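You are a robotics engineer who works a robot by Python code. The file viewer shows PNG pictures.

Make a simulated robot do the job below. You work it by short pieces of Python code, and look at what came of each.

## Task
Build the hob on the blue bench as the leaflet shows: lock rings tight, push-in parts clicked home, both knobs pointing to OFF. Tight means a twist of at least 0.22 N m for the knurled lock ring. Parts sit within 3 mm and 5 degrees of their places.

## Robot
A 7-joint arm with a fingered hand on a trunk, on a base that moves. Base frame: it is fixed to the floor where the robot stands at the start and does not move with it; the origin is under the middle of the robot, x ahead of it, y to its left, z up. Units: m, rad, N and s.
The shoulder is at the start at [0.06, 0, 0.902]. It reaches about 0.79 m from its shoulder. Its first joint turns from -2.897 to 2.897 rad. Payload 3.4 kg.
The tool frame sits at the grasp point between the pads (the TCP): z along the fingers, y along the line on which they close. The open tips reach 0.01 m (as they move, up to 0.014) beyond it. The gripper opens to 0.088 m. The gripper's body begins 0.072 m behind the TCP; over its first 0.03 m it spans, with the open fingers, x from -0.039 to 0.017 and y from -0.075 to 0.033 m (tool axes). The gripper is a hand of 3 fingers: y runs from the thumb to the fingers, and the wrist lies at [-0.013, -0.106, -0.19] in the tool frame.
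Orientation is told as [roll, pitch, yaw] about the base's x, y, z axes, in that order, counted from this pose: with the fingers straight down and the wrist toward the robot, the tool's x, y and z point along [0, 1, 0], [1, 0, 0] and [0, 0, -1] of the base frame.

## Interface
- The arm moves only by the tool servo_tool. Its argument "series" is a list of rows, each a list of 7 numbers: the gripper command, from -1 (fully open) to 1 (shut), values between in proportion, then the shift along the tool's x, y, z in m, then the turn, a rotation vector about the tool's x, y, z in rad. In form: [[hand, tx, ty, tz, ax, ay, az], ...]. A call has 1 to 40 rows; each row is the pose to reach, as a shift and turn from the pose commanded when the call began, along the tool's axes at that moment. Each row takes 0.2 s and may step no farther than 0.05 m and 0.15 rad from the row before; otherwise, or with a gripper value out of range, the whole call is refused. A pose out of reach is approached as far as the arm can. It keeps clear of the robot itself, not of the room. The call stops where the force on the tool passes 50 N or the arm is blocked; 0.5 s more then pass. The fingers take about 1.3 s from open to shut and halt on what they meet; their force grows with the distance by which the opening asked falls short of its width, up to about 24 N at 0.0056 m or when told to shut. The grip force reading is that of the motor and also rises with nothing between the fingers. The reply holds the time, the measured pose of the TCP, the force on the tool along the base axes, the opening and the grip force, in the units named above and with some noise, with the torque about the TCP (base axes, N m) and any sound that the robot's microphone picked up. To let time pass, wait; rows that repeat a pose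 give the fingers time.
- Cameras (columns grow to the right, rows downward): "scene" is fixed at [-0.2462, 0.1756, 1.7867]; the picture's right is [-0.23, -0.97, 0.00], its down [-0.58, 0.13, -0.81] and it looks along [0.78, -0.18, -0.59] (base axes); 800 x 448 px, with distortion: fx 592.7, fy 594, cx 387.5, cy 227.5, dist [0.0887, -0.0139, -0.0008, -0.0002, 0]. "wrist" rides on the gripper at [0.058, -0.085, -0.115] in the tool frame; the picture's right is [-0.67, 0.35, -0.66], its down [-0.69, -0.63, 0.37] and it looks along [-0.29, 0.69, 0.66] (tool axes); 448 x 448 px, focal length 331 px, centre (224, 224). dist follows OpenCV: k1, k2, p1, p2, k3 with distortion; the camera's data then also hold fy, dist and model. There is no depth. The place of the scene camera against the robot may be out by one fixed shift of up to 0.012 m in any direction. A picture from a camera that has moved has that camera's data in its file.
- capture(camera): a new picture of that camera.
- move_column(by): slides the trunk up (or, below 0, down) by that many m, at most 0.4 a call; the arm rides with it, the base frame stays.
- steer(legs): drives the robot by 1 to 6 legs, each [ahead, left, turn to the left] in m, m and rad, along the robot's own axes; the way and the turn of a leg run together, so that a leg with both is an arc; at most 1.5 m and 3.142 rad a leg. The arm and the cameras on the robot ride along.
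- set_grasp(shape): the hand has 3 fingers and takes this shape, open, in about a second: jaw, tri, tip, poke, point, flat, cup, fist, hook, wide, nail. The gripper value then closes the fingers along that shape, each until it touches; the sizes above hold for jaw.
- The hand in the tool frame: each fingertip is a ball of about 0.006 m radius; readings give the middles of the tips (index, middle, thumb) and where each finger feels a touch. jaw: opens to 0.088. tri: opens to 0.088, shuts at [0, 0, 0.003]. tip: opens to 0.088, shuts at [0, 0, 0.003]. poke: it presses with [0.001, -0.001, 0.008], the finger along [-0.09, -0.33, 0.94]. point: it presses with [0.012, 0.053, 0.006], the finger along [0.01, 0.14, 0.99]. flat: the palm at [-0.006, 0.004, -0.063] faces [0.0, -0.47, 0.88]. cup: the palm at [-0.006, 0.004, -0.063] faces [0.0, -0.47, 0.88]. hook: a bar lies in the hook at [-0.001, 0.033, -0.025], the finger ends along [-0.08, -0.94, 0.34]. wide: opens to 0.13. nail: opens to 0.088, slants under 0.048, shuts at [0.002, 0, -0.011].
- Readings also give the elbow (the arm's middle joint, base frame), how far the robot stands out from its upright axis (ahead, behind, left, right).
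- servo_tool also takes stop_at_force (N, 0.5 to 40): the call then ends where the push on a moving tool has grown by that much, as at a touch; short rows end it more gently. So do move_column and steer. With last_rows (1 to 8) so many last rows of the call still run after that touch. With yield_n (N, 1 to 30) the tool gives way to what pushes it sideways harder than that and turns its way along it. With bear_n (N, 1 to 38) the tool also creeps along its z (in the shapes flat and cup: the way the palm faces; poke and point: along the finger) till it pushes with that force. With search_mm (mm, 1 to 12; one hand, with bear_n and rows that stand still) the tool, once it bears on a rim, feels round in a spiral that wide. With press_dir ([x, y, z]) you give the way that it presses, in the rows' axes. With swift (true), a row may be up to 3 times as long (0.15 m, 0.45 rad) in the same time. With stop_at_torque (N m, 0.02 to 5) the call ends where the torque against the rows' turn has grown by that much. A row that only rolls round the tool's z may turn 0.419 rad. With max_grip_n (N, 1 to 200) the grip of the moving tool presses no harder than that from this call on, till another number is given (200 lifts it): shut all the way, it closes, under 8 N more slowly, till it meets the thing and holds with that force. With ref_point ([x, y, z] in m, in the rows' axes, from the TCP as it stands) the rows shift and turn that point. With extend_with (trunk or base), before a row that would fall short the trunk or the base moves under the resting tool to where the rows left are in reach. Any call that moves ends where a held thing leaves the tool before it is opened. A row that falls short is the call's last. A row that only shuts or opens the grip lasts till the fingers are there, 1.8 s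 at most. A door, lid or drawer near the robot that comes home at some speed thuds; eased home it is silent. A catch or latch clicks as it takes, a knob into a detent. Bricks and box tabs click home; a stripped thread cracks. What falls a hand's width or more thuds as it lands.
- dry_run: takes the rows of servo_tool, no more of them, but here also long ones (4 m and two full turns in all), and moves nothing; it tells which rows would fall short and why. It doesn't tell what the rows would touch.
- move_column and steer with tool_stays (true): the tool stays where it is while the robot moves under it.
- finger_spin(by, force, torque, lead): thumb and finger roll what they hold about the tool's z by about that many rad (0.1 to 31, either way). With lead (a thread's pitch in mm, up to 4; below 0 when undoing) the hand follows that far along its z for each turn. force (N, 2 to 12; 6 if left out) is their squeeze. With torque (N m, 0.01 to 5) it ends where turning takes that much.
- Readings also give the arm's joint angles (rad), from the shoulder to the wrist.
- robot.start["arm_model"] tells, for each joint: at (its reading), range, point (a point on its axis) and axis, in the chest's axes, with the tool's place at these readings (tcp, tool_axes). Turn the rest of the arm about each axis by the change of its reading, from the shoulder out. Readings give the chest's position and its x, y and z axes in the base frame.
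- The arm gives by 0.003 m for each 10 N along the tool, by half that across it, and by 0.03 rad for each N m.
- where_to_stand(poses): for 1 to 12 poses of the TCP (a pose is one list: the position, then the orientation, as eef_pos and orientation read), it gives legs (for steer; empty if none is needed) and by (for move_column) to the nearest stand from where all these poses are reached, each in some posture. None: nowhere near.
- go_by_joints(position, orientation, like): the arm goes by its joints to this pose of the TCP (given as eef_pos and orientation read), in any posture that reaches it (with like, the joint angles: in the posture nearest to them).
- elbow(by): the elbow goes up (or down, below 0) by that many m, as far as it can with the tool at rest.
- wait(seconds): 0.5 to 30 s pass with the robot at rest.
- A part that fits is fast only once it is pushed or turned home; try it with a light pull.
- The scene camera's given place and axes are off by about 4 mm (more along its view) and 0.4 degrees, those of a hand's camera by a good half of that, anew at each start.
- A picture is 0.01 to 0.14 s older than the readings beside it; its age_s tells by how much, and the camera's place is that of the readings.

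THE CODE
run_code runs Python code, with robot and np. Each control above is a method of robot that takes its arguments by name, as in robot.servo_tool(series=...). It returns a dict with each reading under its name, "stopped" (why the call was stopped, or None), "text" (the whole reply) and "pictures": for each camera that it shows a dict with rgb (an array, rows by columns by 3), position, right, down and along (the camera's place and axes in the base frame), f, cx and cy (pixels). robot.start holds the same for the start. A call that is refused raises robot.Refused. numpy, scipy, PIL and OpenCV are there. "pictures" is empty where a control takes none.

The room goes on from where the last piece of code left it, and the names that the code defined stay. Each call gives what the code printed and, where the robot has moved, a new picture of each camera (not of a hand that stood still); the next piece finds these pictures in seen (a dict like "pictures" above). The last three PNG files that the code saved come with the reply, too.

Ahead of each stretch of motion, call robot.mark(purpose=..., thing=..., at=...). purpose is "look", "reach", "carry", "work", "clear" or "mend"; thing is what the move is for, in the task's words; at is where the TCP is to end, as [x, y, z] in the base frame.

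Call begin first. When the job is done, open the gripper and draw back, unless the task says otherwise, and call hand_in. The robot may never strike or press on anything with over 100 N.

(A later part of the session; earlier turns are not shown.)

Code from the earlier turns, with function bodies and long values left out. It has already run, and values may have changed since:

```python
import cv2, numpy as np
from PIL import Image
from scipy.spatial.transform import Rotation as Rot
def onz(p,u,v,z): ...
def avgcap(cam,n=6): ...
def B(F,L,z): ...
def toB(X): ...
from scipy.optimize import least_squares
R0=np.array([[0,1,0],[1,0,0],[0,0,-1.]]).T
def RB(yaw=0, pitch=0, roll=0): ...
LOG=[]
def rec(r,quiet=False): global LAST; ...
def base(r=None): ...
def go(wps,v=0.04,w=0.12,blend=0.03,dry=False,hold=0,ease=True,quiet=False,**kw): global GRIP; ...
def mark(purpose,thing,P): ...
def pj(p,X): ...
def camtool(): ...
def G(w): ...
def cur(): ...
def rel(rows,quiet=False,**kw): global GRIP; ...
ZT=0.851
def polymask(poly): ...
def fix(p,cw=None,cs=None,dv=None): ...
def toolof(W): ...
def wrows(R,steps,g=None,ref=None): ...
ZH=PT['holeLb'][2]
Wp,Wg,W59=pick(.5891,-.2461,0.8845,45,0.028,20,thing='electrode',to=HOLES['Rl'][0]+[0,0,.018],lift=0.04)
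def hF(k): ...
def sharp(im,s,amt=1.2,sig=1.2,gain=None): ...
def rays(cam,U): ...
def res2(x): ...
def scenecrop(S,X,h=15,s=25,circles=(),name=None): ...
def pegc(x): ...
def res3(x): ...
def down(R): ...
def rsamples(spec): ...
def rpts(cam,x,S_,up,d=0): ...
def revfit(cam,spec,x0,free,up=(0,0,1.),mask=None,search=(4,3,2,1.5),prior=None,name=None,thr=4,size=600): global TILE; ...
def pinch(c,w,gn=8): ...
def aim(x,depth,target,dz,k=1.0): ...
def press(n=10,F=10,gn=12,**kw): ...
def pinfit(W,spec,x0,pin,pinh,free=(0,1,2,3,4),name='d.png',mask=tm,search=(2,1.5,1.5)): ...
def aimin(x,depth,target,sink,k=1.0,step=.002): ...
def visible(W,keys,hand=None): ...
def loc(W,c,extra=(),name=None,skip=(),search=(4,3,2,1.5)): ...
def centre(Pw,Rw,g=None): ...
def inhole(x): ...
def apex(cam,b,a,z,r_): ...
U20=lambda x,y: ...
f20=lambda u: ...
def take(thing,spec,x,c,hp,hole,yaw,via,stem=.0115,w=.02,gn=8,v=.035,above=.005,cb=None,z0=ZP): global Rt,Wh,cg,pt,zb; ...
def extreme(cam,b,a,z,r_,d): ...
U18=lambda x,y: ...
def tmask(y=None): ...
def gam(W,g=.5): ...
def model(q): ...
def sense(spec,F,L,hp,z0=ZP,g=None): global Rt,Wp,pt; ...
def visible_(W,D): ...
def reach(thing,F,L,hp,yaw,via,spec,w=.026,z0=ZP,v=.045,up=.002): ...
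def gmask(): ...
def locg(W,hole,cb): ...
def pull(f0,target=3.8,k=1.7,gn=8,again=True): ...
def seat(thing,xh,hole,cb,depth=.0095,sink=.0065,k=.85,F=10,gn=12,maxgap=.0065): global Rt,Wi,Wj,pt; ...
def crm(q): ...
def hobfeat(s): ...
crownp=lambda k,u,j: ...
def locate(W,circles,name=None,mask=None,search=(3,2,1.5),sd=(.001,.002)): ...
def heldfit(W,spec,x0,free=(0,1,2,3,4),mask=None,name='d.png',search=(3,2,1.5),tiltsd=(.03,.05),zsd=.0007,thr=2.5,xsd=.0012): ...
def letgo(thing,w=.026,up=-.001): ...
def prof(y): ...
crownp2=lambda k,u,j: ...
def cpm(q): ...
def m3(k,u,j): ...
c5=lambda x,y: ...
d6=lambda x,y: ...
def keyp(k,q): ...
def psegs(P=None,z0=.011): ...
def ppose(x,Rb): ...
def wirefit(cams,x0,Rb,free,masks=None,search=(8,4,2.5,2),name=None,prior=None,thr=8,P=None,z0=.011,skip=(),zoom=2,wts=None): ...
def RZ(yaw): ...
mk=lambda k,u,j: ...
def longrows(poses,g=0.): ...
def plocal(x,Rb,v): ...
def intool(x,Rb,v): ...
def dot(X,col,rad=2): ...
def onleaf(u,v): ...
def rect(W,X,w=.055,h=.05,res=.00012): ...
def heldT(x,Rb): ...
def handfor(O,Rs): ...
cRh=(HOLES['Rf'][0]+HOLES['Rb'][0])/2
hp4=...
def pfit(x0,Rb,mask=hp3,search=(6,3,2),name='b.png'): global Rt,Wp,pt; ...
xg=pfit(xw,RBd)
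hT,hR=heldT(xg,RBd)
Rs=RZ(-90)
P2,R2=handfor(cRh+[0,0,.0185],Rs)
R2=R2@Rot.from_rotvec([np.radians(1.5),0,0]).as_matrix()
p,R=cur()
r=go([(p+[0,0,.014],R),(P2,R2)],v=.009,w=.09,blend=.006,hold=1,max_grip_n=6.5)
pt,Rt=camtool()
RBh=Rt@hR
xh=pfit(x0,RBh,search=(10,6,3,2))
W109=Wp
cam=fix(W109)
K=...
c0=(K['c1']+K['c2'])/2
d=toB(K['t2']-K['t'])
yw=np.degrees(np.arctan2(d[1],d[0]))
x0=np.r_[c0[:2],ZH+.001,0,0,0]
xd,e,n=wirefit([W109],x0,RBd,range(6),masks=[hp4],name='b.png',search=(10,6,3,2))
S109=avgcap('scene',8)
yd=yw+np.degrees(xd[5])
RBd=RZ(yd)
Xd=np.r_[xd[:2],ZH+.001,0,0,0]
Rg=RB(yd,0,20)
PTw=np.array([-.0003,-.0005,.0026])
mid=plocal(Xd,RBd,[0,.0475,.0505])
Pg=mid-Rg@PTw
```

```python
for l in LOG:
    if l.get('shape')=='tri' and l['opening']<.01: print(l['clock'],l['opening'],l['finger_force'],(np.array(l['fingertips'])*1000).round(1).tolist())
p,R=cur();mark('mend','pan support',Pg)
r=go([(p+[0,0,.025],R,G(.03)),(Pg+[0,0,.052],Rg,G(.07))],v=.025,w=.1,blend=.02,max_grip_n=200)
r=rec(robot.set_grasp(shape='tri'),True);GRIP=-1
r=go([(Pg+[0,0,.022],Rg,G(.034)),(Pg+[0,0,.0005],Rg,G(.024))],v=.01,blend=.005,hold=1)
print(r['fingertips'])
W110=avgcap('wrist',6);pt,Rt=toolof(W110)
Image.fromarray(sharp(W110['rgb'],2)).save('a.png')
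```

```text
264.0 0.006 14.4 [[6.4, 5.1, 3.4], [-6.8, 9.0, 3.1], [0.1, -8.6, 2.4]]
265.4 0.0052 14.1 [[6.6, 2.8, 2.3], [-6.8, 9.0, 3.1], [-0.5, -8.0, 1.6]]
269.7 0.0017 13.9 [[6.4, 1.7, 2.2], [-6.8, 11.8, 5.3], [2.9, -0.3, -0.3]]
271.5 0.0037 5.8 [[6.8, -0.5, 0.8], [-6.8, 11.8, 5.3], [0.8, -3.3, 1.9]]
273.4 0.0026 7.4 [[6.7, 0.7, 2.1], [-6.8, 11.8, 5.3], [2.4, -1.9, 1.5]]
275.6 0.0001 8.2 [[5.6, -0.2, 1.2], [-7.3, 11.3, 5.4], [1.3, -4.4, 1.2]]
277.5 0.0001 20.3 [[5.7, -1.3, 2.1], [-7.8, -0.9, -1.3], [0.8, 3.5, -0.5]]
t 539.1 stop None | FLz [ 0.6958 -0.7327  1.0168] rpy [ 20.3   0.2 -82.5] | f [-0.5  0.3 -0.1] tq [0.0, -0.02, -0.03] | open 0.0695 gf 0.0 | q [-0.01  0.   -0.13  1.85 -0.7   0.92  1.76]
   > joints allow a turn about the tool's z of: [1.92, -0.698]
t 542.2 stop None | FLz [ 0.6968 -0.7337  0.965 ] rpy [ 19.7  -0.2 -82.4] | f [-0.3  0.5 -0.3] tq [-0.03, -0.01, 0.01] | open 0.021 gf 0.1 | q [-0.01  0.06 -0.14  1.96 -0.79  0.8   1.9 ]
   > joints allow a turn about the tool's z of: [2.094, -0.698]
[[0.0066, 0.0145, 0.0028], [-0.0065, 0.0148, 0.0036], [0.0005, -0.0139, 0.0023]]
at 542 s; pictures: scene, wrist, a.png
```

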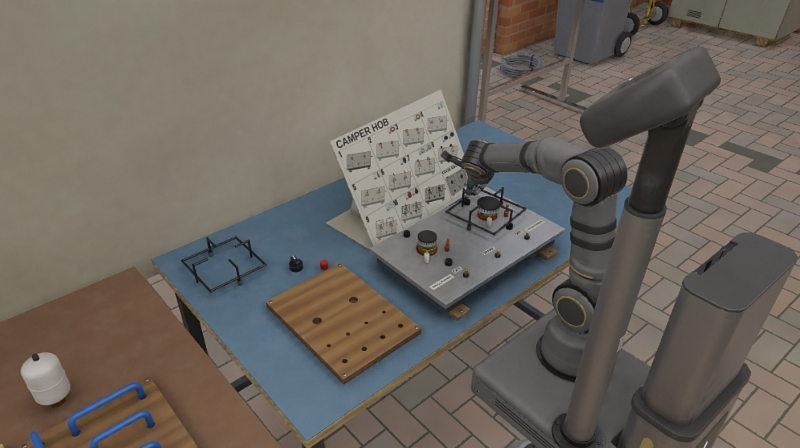

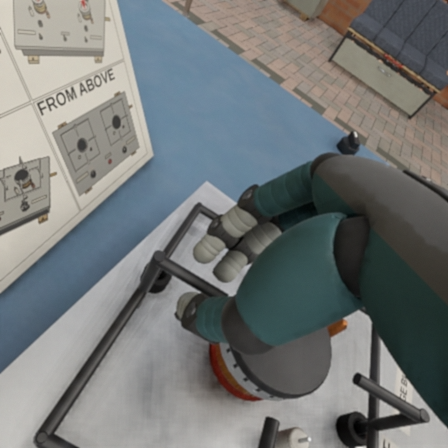

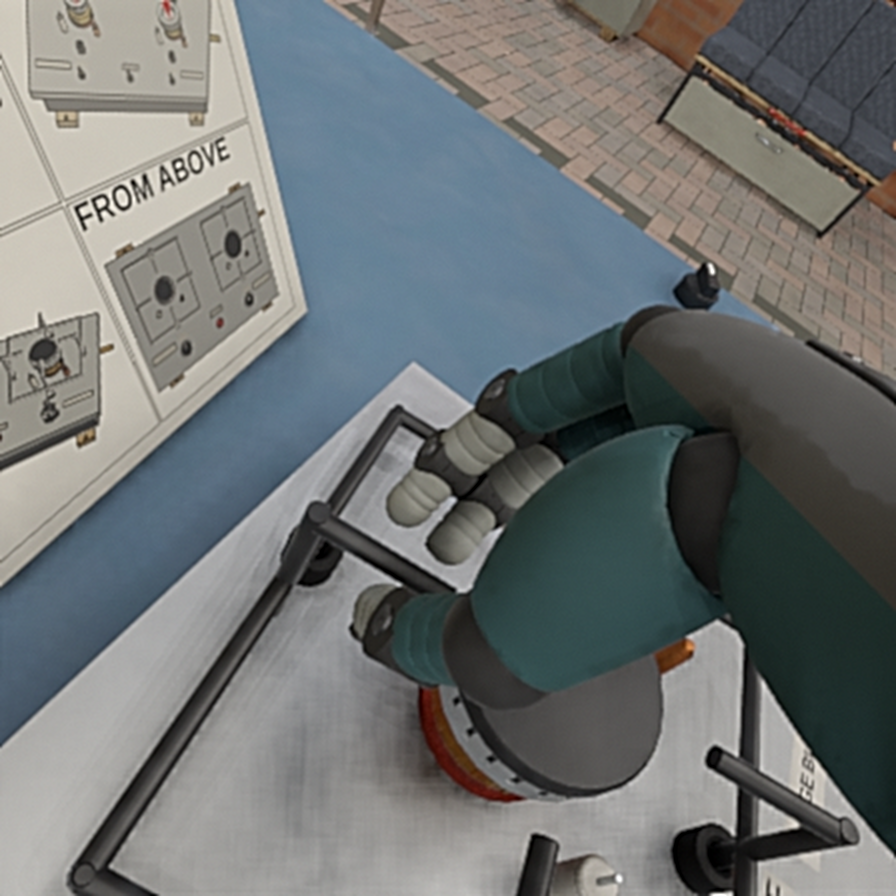

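```python
hp5=polymask([(172,312),(178,290),(200,290),(232,296),(236,286),(212,280),(190,255),(195,235),(255,180),(312,150),(448,150),(448,448),(365,312),(270,358),(215,348),(185,330)])
def pfit2(x0,Rb,mask=hp5,search=(6,3,2),name='b.png',sgn=1,free=range(6)):
    global pt,Rt,Wp
    Wp=avgcap('wrist',6);pt,Rt=toolof(Wp)
    x,e,n=wirefit([Wp],x0,Rb,free,masks=[mask],name=name,search=search);print(toB(x[:3]),np.degrees(toB(x[3:6])).round(2),e,n)
    print('end',intool(x,Rb,[0,sgn*.036,.0505]),'mid',intool(x,Rb,[0,sgn*.0475,.0505]),'post',intool(x,Rb,[0,sgn*.0716,.0505]),'side',intool(x,Rb,[.0716,0,0]));return x
xw=pfit2(Xd,RBd)
```

```text
[ 0.6496 -0.7388  0.9131] [ 0.19  0.07 -0.04] 0.09 [75]
end [-10.69  -0.69  -1.61] mid [ 0.14 -0.71  2.26] post [22.83 -0.75 10.38] side [-61.67  70.58  34.37]
at 542 s; pictures: b.png
```

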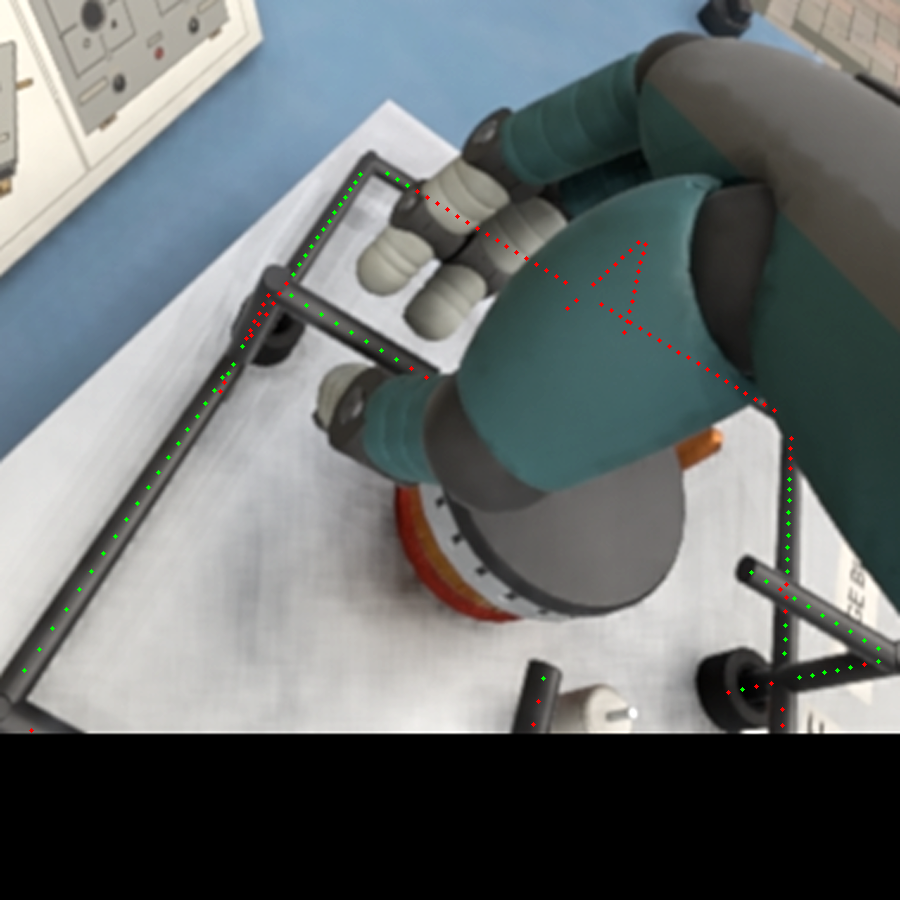

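```python
r=pinch([0,0,-.0007],.014,gn=22);print(r['touch'])
hp6=polymask([(178,300),(183,275),(190,262),(190,240),(255,180),(312,150),(448,150),(448,448),(365,312),(275,350),(220,338),(188,320)])
xg=pfit2(xw,RBd,mask=hp6);W111=Wp
```

```text
t 544.4 stop None | FLz [ 0.6959 -0.7326  0.9668] rpy [ 19.8  -0.3 -82.5] | f [ 1.5 -1.1  3.4] tq [0.01, -0.01, 0.03] | open 0.0056 gf 10.8 | q [-0.02  0.05 -0.14  1.96 -0.79  0.8   1.9 ]
   > mean force: [0.75, -0.3, 1.91]
   > touch: [[0.0051, 0.0029, 0.0043], [-0.007, 0.0037, 0.0023], [-0.0007, -0.0013, 0.0035]]
   > joints allow a turn about the tool's z of: [2.094, -0.698]
[[0.0067, 0.0064, 0.0025], [-0.0059, 0.0081, 0.0028], [0.0003, -0.0054, 0.0013]]
[[0.0051, 0.0029, 0.0043], [-0.007, 0.0037, 0.0023], [-0.0007, -0.0013, 0.0035]]
[ 0.6512 -0.7395  0.9134] [ 0.46  0.15 -0.7 ] 0.11 [69]
end [-11.06   0.78   0.69] mid [-0.25  0.9   4.6 ] post [22.41  1.14 12.79] side [-63.06  71.39  36.51]
at 544 s; pictures: scene, wrist, b.png
```

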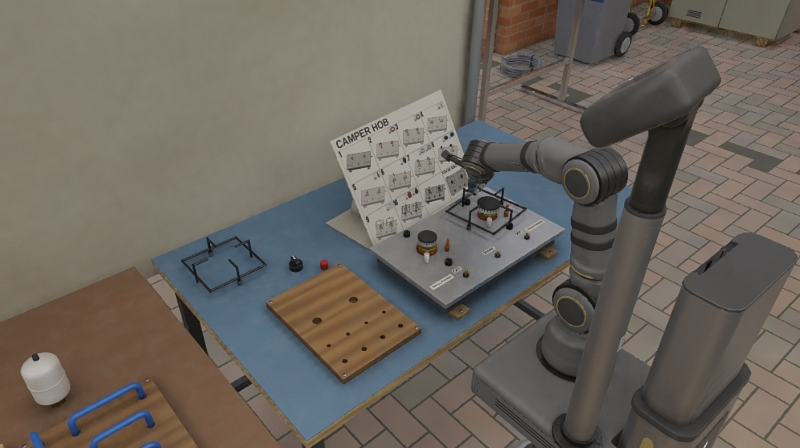

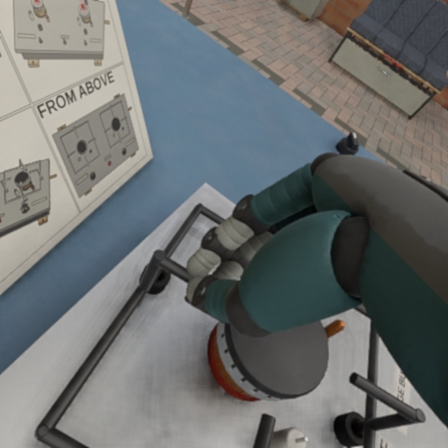

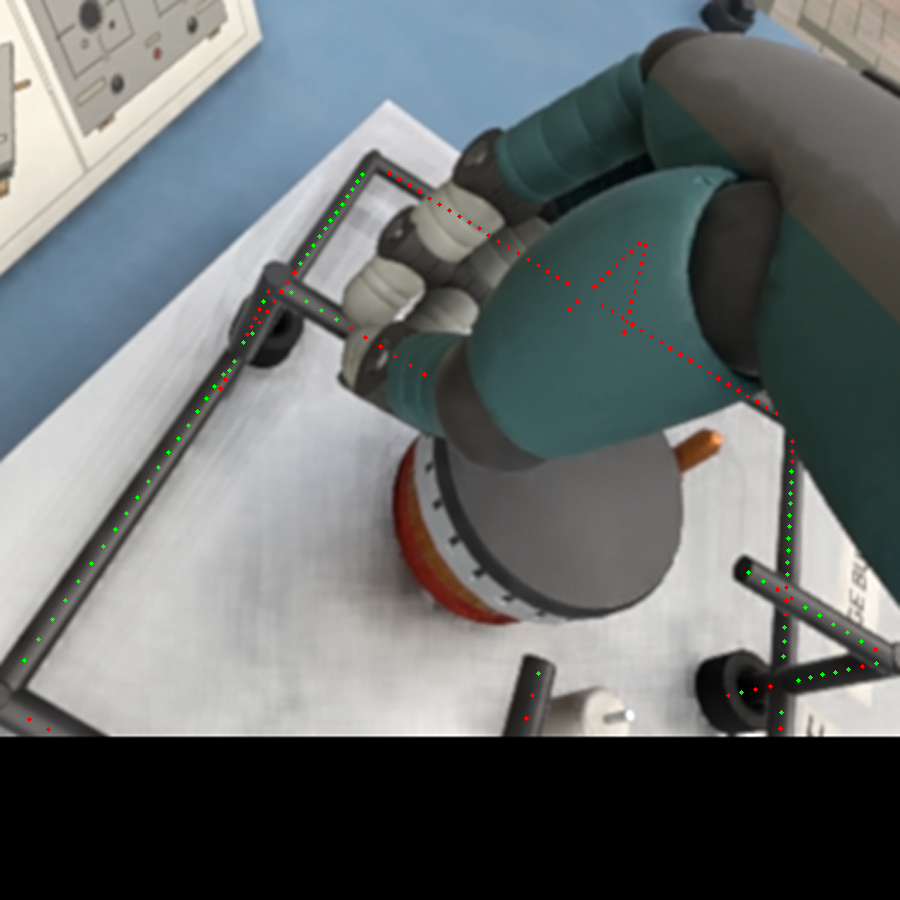

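```python
r=rec(robot.wait(seconds=1.5));print(r['fingertips'],r.get('touch'))
xg2=pfit2(xg,RBd,mask=hp6)
```

```text
t 545.9 stop None | FLz [ 0.6959 -0.7326  0.967 ] rpy [ 19.8  -0.3 -82.5] | f [-0.3 -0.8  2.5] tq [0.0, -0.02, 0.03] | open 0.0051 gf 10.6 | q [-0.02  0.05 -0.14  1.96 -0.79  0.8   1.9 ]
   > mean force: [1.02, -0.32, 2.92]
   > touch: [[0.0053, 0.0031, 0.0047], [-0.0073, 0.0039, 0.0033], [-0.0003, -0.0016, 0.0024]]
[[0.0061, 0.0063, 0.0018], [-0.0059, 0.0081, 0.0028], [0.0003, -0.0054, 0.0013]] [[0.0053, 0.0031, 0.0047], [-0.0073, 0.0039, 0.0033], [-0.0003, -0.0016, 0.0024]]
[ 0.6512 -0.7397  0.9134] [ 0.29  0.05 -0.7 ] 0.09 [70]
end [-11.1    0.71   0.71] mid [-0.28  0.83  4.61] post [22.39  1.07 12.77] side [-62.98  71.48  36.4 ]
at 546 s; pictures: scene, wrist, b.png
```

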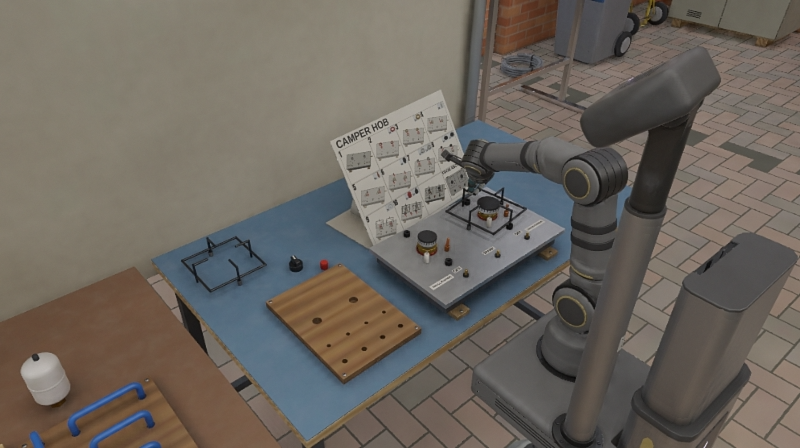

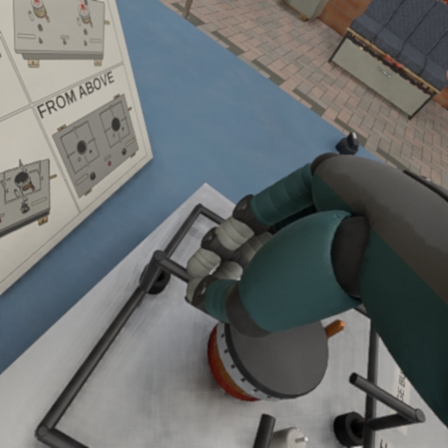

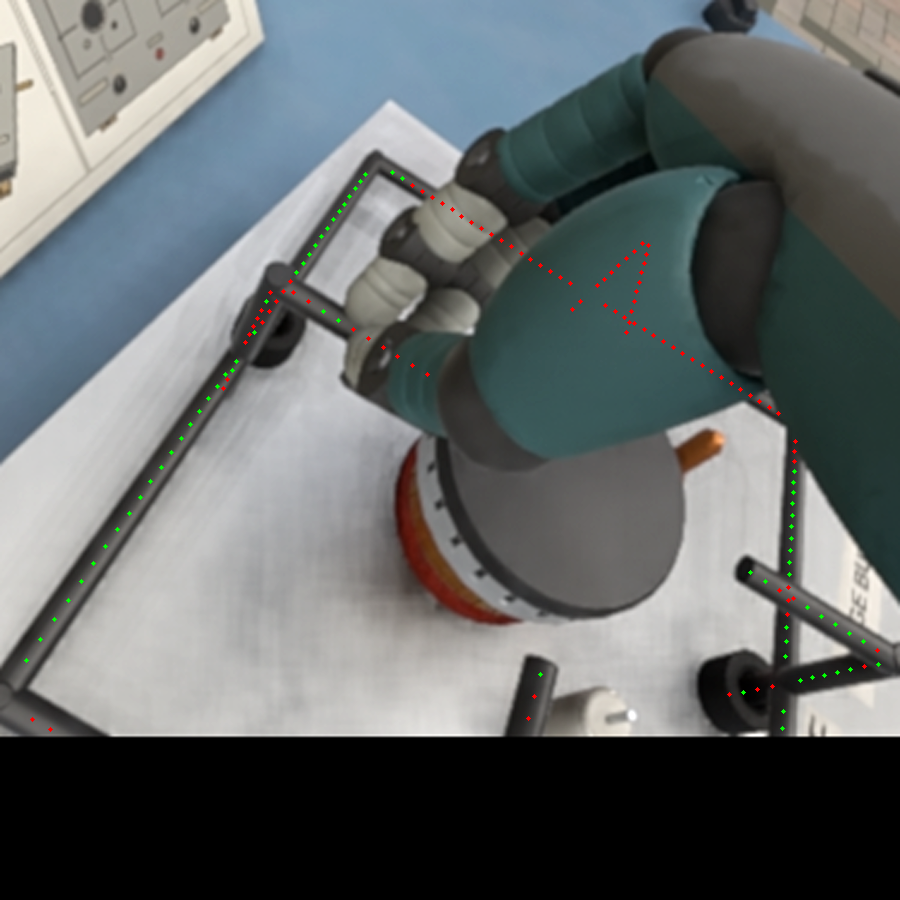

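```python
r=rel([[G(.016),0,.0005,0,0,0,0],[G(.016),0,.0008,.0022,0,0,0],[G(.016),0,.0008,.0022,0,0,0]]);print(r['fingertips'])
xw=pfit2(xg2,RBd,mask=hp6)
```

```text
t 547.6 stop None | FLz [ 0.6969 -0.7342  0.9625] rpy [ 19.7  -0.2 -82.4] | f [ 0.6 -0.2 -0.6] tq [-0.03, 0.0, 0.02] | open 0.0149 gf 0.0 | q [-0.01  0.06 -0.14  1.96 -0.79  0.8   1.91]
   > joints allow a turn about the tool's z of: [2.094, -0.698]
[[0.0082, 0.0136, 0.0044], [-0.007, 0.0142, 0.0034], [-0.0008, -0.0139, 0.001]]
[ 0.6512 -0.7395  0.9119] [ 0.28  0.05 -0.6 ] 0.1 [69]
end [-10.42   0.22  -3.19] mid [0.41 0.33 0.67] post [23.11  0.57  8.78] side [-62.16  71.07  32.53]
at 548 s; pictures: scene, wrist, b.png
```

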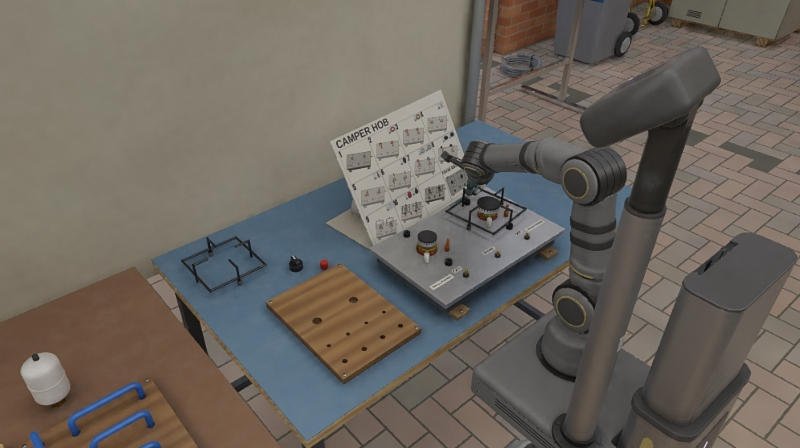

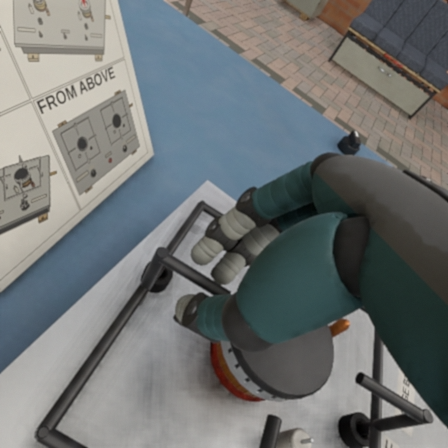

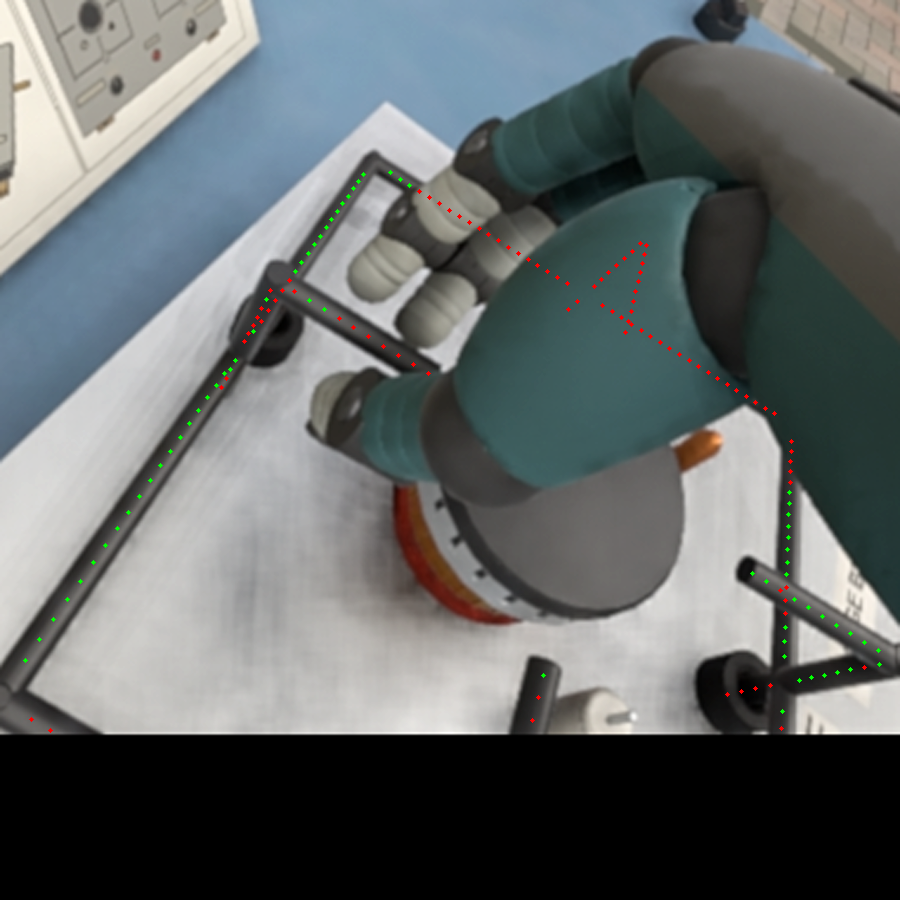

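```python
r=rel([[1,0,0,-.0004,0,0,0]]*4,max_grip_n=22);print(r['fingertips'],r.get('touch'))
xg=pfit2(xw,RBd,mask=hp6);W112=Wp
```

```text
t 549.4 stop None | FLz [ 0.697  -0.7341  0.9623] rpy [ 19.7  -0.2 -82.4] | f [0.3 0.4 0.3] tq [0.01, 0.01, 0.02] | open 0.0004 gf 9.6 | q [-0.01  0.06 -0.14  1.96 -0.79  0.8   1.91]
   > mean force: [0.12, 0.03, 0.0]
   > joints allow a turn about the tool's z of: [2.094, -0.698]
[[0.007, 0.0037, 0.0033], [-0.0078, 0.0033, 0.0014], [-0.001, -0.0012, 0.0]] None
[ 0.6489 -0.7369  0.9096] [4.65 2.85 1.11] 0.21 [35]
end [-11.77   0.23   0.13] mid [-1.1  -0.02  4.4 ] post [21.27 -0.55 13.34] side [-64.88  67.81  39.94]
at 549 s; pictures: scene, wrist, b.png
```

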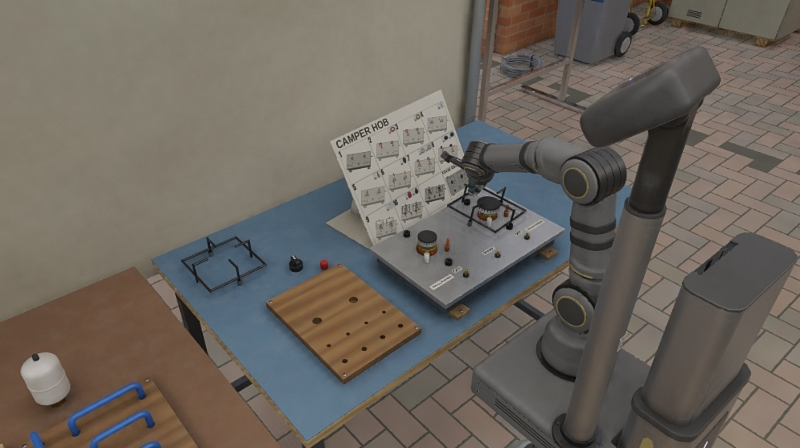

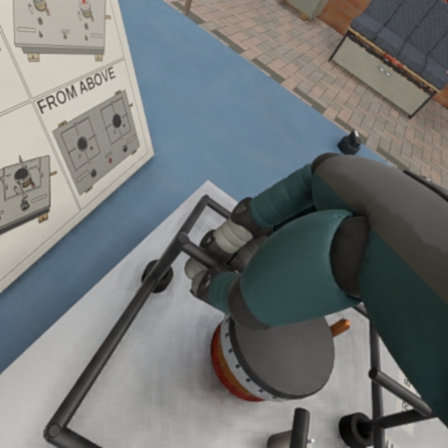

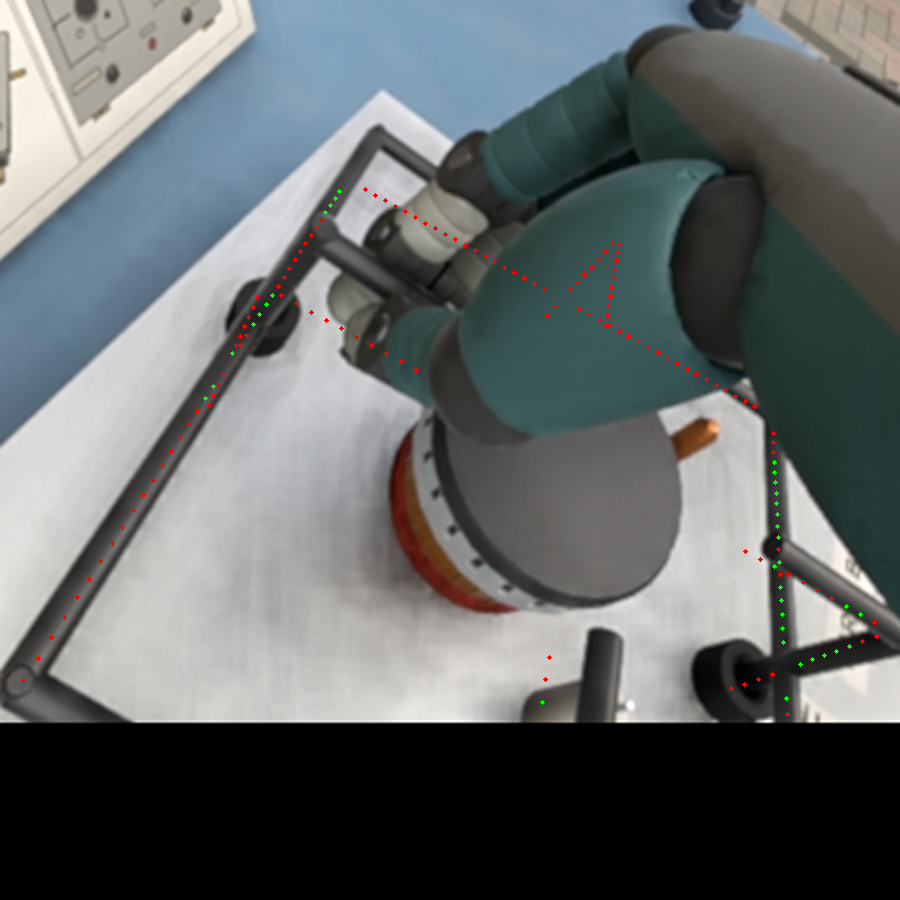

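```python
S112=avgcap('scene',8)
Image.fromarray(sharp(S112['rgb'][170:260,440:560],9,gain=(0,200))).save('c.png')
Image.fromarray(sharp(W112['rgb'],2)).save('a.png')
cam=fix(W112)
pts=[([-.0716,.0716,.0215],(56,432)),([.0716,.0716,.0215],(207,198)),([0,.0716,.053],(183,237)),([0,-.036,.0505],(374,373)),([-.036,0,.0505],(301,412))]
def f(x): return np.concatenate([pj(cam,plocal(x,RBd,v))[0]-u for v,u in pts])
sol=least_squares(f,xw);print(sol.fun.round(1),toB(sol.x[:3]),np.degrees(toB(sol.x[3:])))
xg,e,n=wirefit([W112],sol.x,RBd,range(6),masks=[hp6],name='b.png',search=(5,3,2));print(toB(xg[:3]),np.degrees(toB(xg[3:6])),e,n)
for k,v in dict(back=[0,.0716,0],front=[0,-.0716,0],left=[-.0716,0,0],right=[.0716,0,0]).items(): print(k,toB(plocal(xg,RBd,v)))
print('mid',intool(xg,RBd,[0,.0475,.0505]))
```

```text
[-1.1 -1.   0.  -0.6  0.1  2.3 -0.4 -0.6  1.5 -0.1] [ 0.6507 -0.7391  0.9186] [ 5.3747 -4.0727  0.481 ]
[ 0.6514 -0.7384  0.9188] [ 5.9059 -4.4843  0.504 ] 0.09 [77]
back [ 0.722  -0.7286  0.9253]
front [ 0.5807 -0.7483  0.9122]
left [ 0.6409 -0.6679  0.9253]
right [ 0.6618 -0.809   0.9122]
mid [ -0.25   2.9  -11.29]
at 549 s; pictures: c.png, a.png, b.png
```

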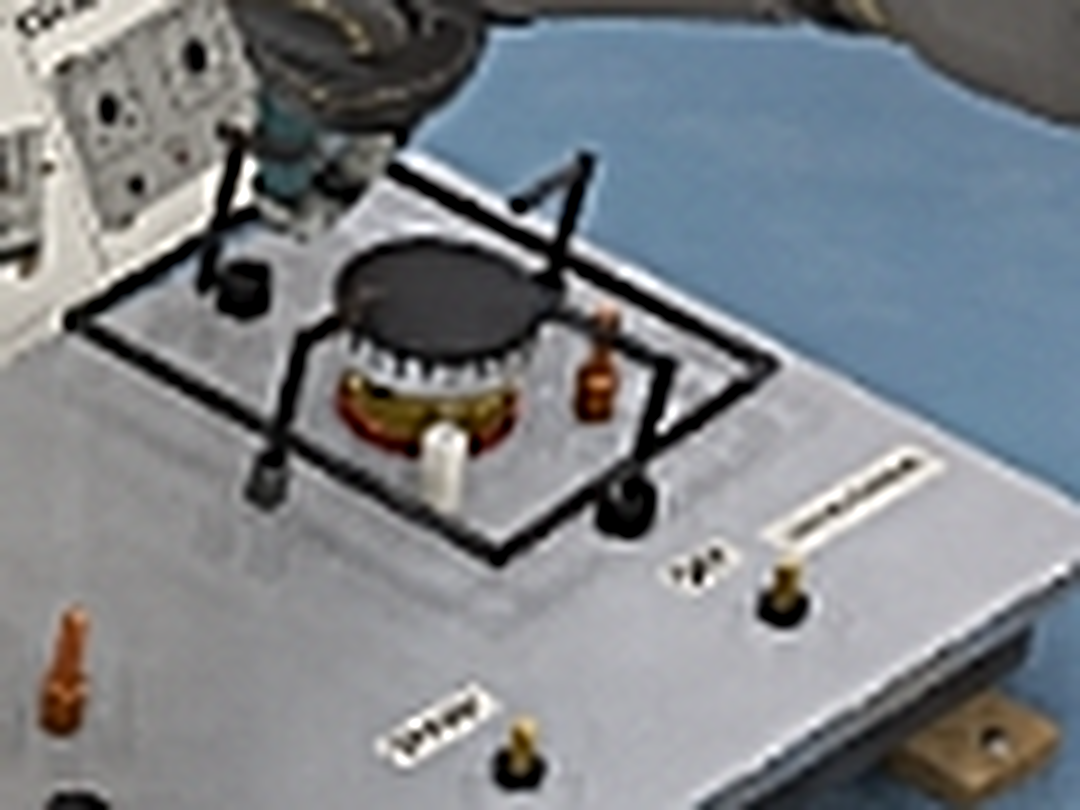

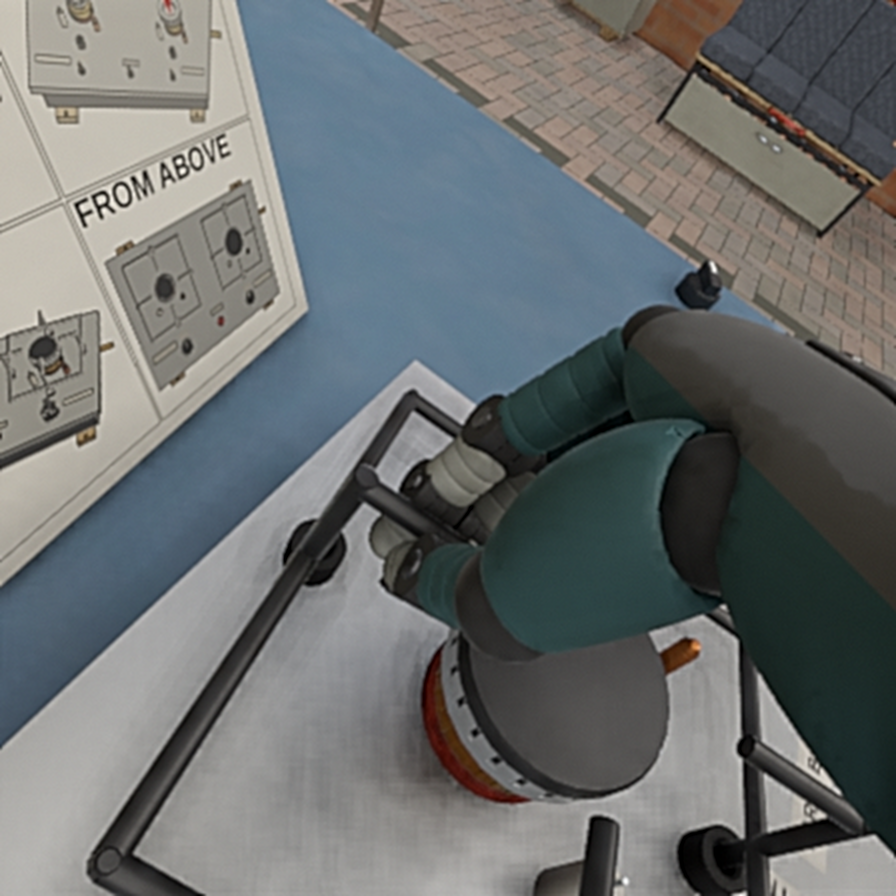

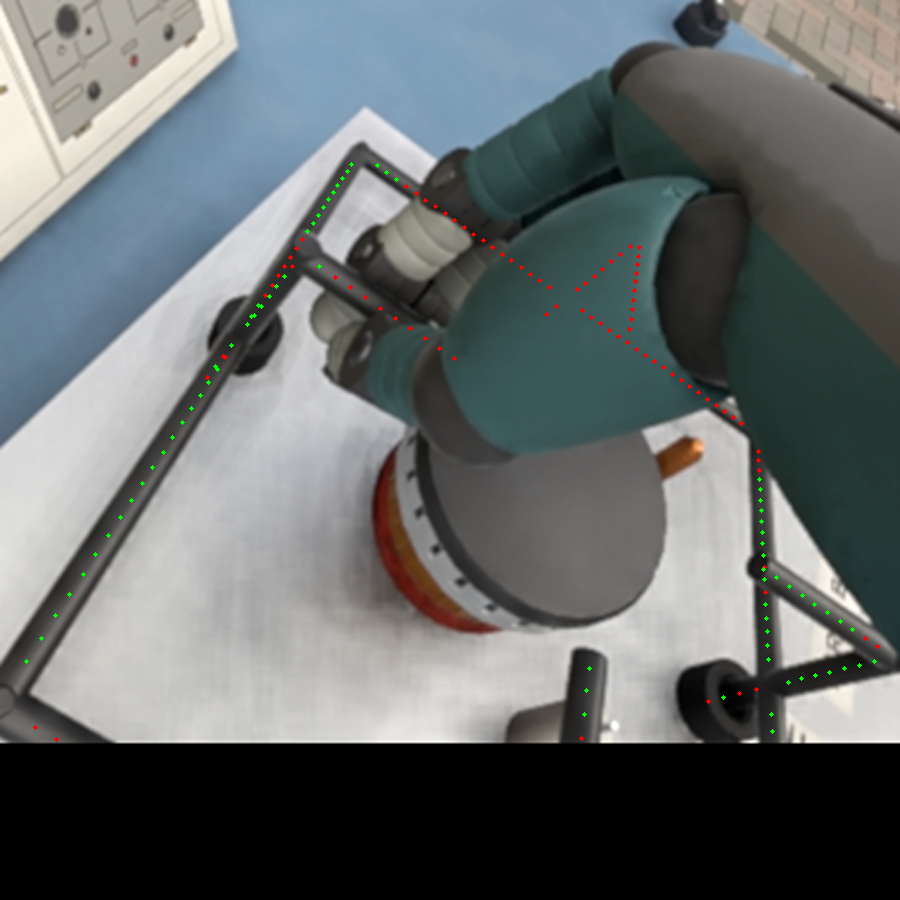

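```python
pt,Rt=toolof(W112)
ff=plocal(xg,RBd,[0,-.0716,0]);ref=ff-pt
a=np.radians(-7.6)
steps=[(0,0,.0012,(0,0,a*.08)),(0,0,.002,(0,0,a*.3)),(0,0,.002,(0,0,a*.58)),(0,0,.0018,(0,0,a*.85)),(0,0,.001,(0,0,a)),(0,0,.0005,(0,0,a))]
r=rel(wrows(Rt,steps,ref=ref),max_grip_n=9)
Rz_=Rot.from_rotvec([0,0,a]);x0=np.r_[ff+Rz_.apply(xg[:3]-ff),(Rz_*Rot.from_rotvec(xg[3:])).as_rotvec()]
xh=pfit2(x0,RBd,mask=hp6);W113=Wp
def feet(x,Rb):
    for k,v in dict(back=[0,.0716,0],front=[0,-.0716,0],left=[-.0716,0,0],right=[.0716,0,0]).items(): print(k,toB(plocal(x,Rb,v)))
feet(xh,RBd)
Image.fromarray(sharp(Wp['rgb'][215:315,120:220],9,gain=(0,150))).save('a.png')
```

```text
t 551.0 stop None | FLz [ 0.6981 -0.7493  0.9651] rpy [ 19.7  -0.2 -89.7] | f [-0.5  0.6 -0.9] tq [0.01, 0.04, -0.02] | open 0.0003 gf 8.6 | q [-0.01  0.11 -0.15  1.9  -0.79  0.88  1.99]
   > joints allow a turn about the tool's z of: [1.92, -0.873]
[ 0.6512 -0.7481  0.9194] [ 6.06 -5.33 -6.58] 0.11 [78]
end [-11.81   2.81 -13.69] mid [ -0.65   2.73 -10.92] post [22.74  2.55 -5.13] side [-60.14  69.09  33.69]
back [ 0.7224 -0.747   0.9266]
front [ 0.58   -0.7491  0.9123]
left [ 0.6495 -0.6768  0.9265]
right [ 0.6529 -0.8193  0.9124]
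at 551 s; pictures: scene, wrist, b.png, a.png
```

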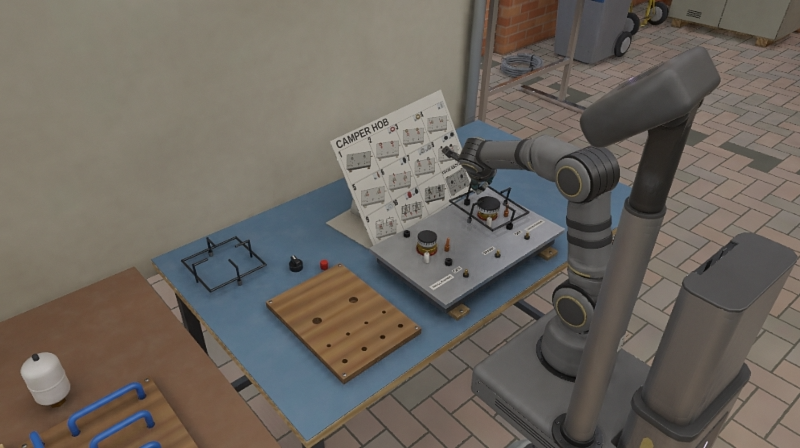

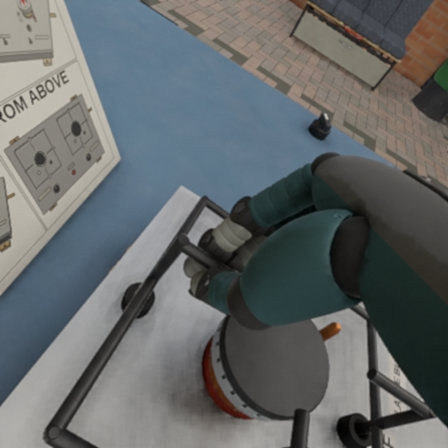

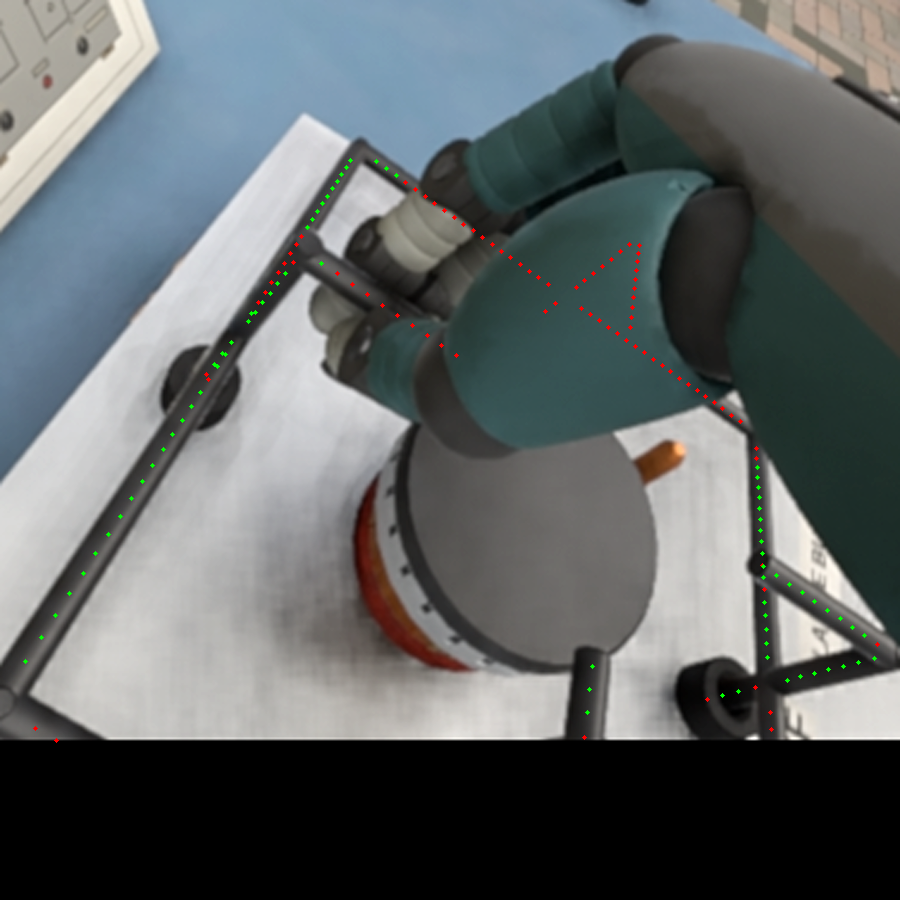

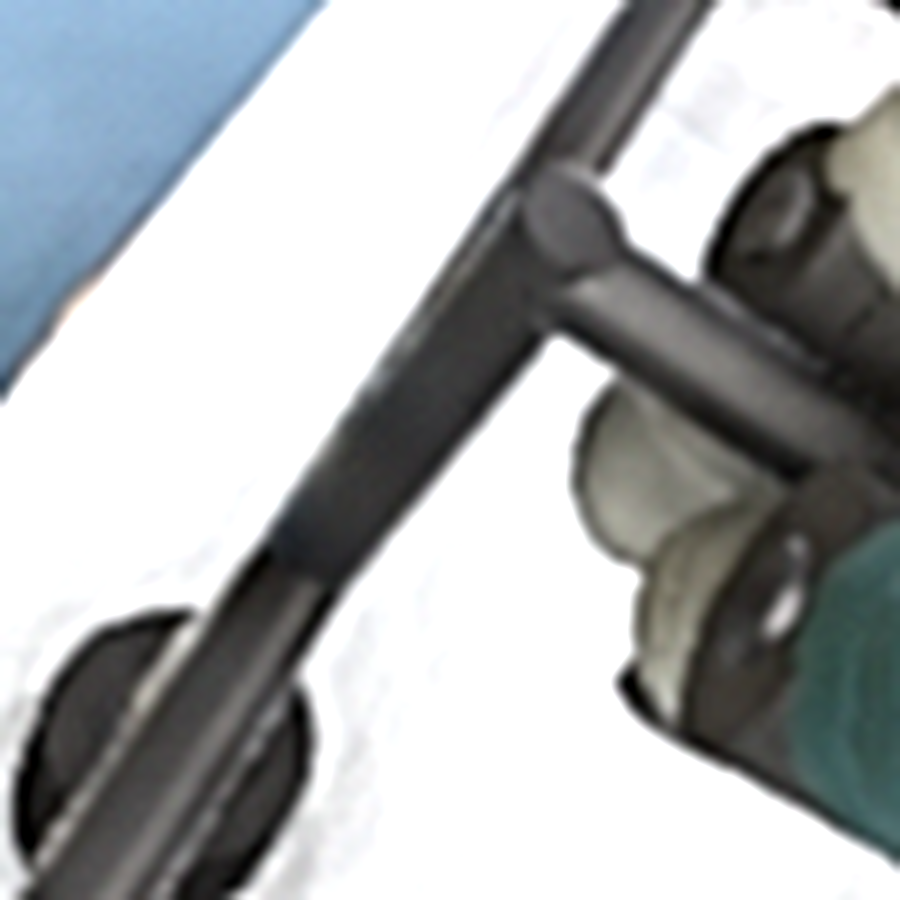

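```python
steps=[(.0006,0,-.0018),(.0012,0,-.0036),(.002,.0008,-.006),(.0028,.0018,-.0085),(.0035,.0027,-.011),(.004,.0033,-.0135),(.004,.0033,-.0135)]
r=rel(wrows(Rt,steps),stop_at_force=4)
x0=np.r_[B(.6512,-.7487,.9122),0,0,np.radians(-7.8)]
xh=pfit2(x0,RBd,mask=hp6,search=(10,6,3,2));W114=Wp;feet(xh,RBd)
```

```text
t 552.6 stop None | FLz [ 0.7025 -0.7463  0.9513] rpy [ 19.6  -0.2 -89.6] | f [-0.1 -0.  -0.8] tq [-0.02, 0.07, -0.03] | open 0.0002 gf 8.9 | q [-0.02  0.14 -0.14  1.9  -0.81  0.86  2.03]
   > joints allow a turn about the tool's z of: [1.92, -6.283]
[ 0.6509 -0.7485  0.9124] [ 0.03  0.06 -7.42] 0.07 [52]
end [-10.51   2.61 -15.7 ] mid [  0.32   2.62 -11.83] post [23.01  2.66 -3.72] side [-61.57  73.99  19.93]
back [ 0.7225 -0.7482  0.9123]
front [ 0.5793 -0.7489  0.9124]
left [ 0.6506 -0.677   0.9124]
right [ 0.6513 -0.8201  0.9123]
at 553 s; pictures: scene, wrist, b.png
```

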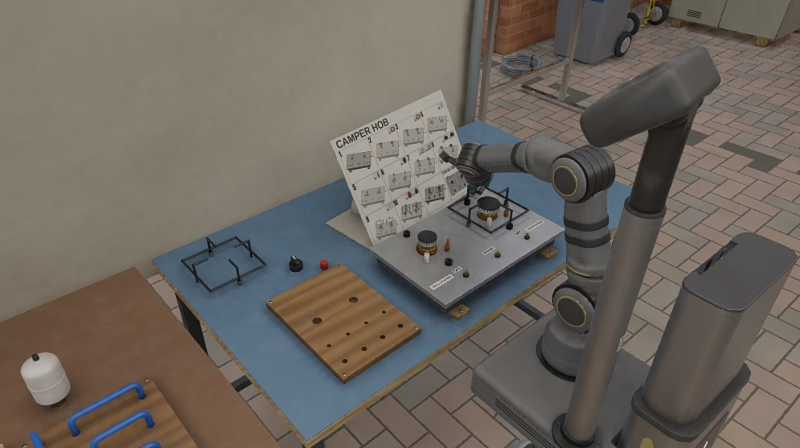

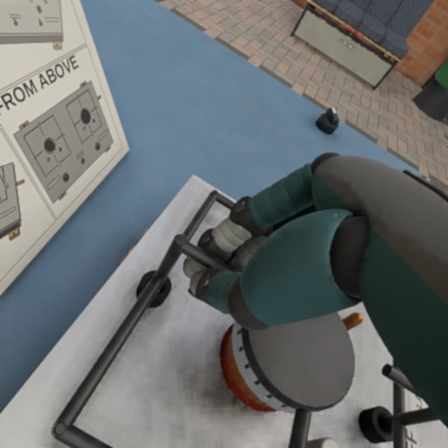

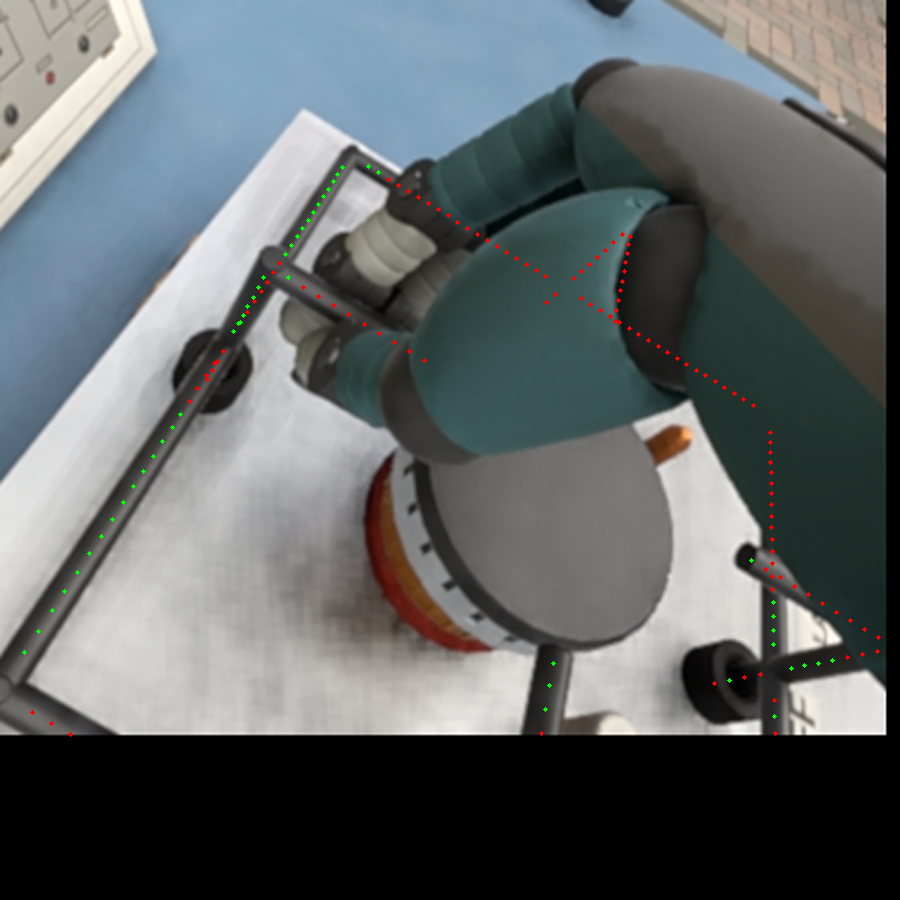

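```python
def pose6(P,R): return [float(v) for v in P]+[float(v) for v in Rot.from_matrix(R@R0.T).as_euler('xyz')]
S114=avgcap('scene',8)
x0=np.r_[B(.9678,-.1579,ZT),0,0,0]
X1,e,n=wirefit([S114],x0,RZ(0),(0,1,5),name='a.png');print(toB(X1[:3]),np.degrees(X1[5]),e,n)
poses={'pick':(B(.968,-.211,.890),RB(0)),'off':(B(.968,-.09,1.01),RB(0)),'hang':(B(.717,-.532,1.08),RB(-90)),'end':(B(.597,-.532,.95),RB(-90)),
 'knob1':(B(.857,-.29,.865),RB(0)),'button':(B(.818,-.3456,.862),RB(0)),'sL':(B(.52,-.532,.93),RB(0)),'sM':(B(.52,-.64,.93),RB(0))}
for ks in (['pick','off','hang','end'],list(poses)):
    r_=robot.where_to_stand(poses=[pose6(*poses[k]) for k in ks]);print(ks,r_['text'])
print(base())
```

```text
[ 0.9685 -0.1597  0.851 ] -0.029851743666866954 0.1 [207]
['pick', 'off', 'hang', 'end'] legs: None
by: None
['pick', 'off', 'hang', 'end', 'knob1', 'button', 'sL', 'sM'] legs: None
by: None
(array([ 0.2061, -0.5962,  0.9818]), np.float64(0.47675120173915614))
at 553 s; pictures: scene, wrist, a.png
```

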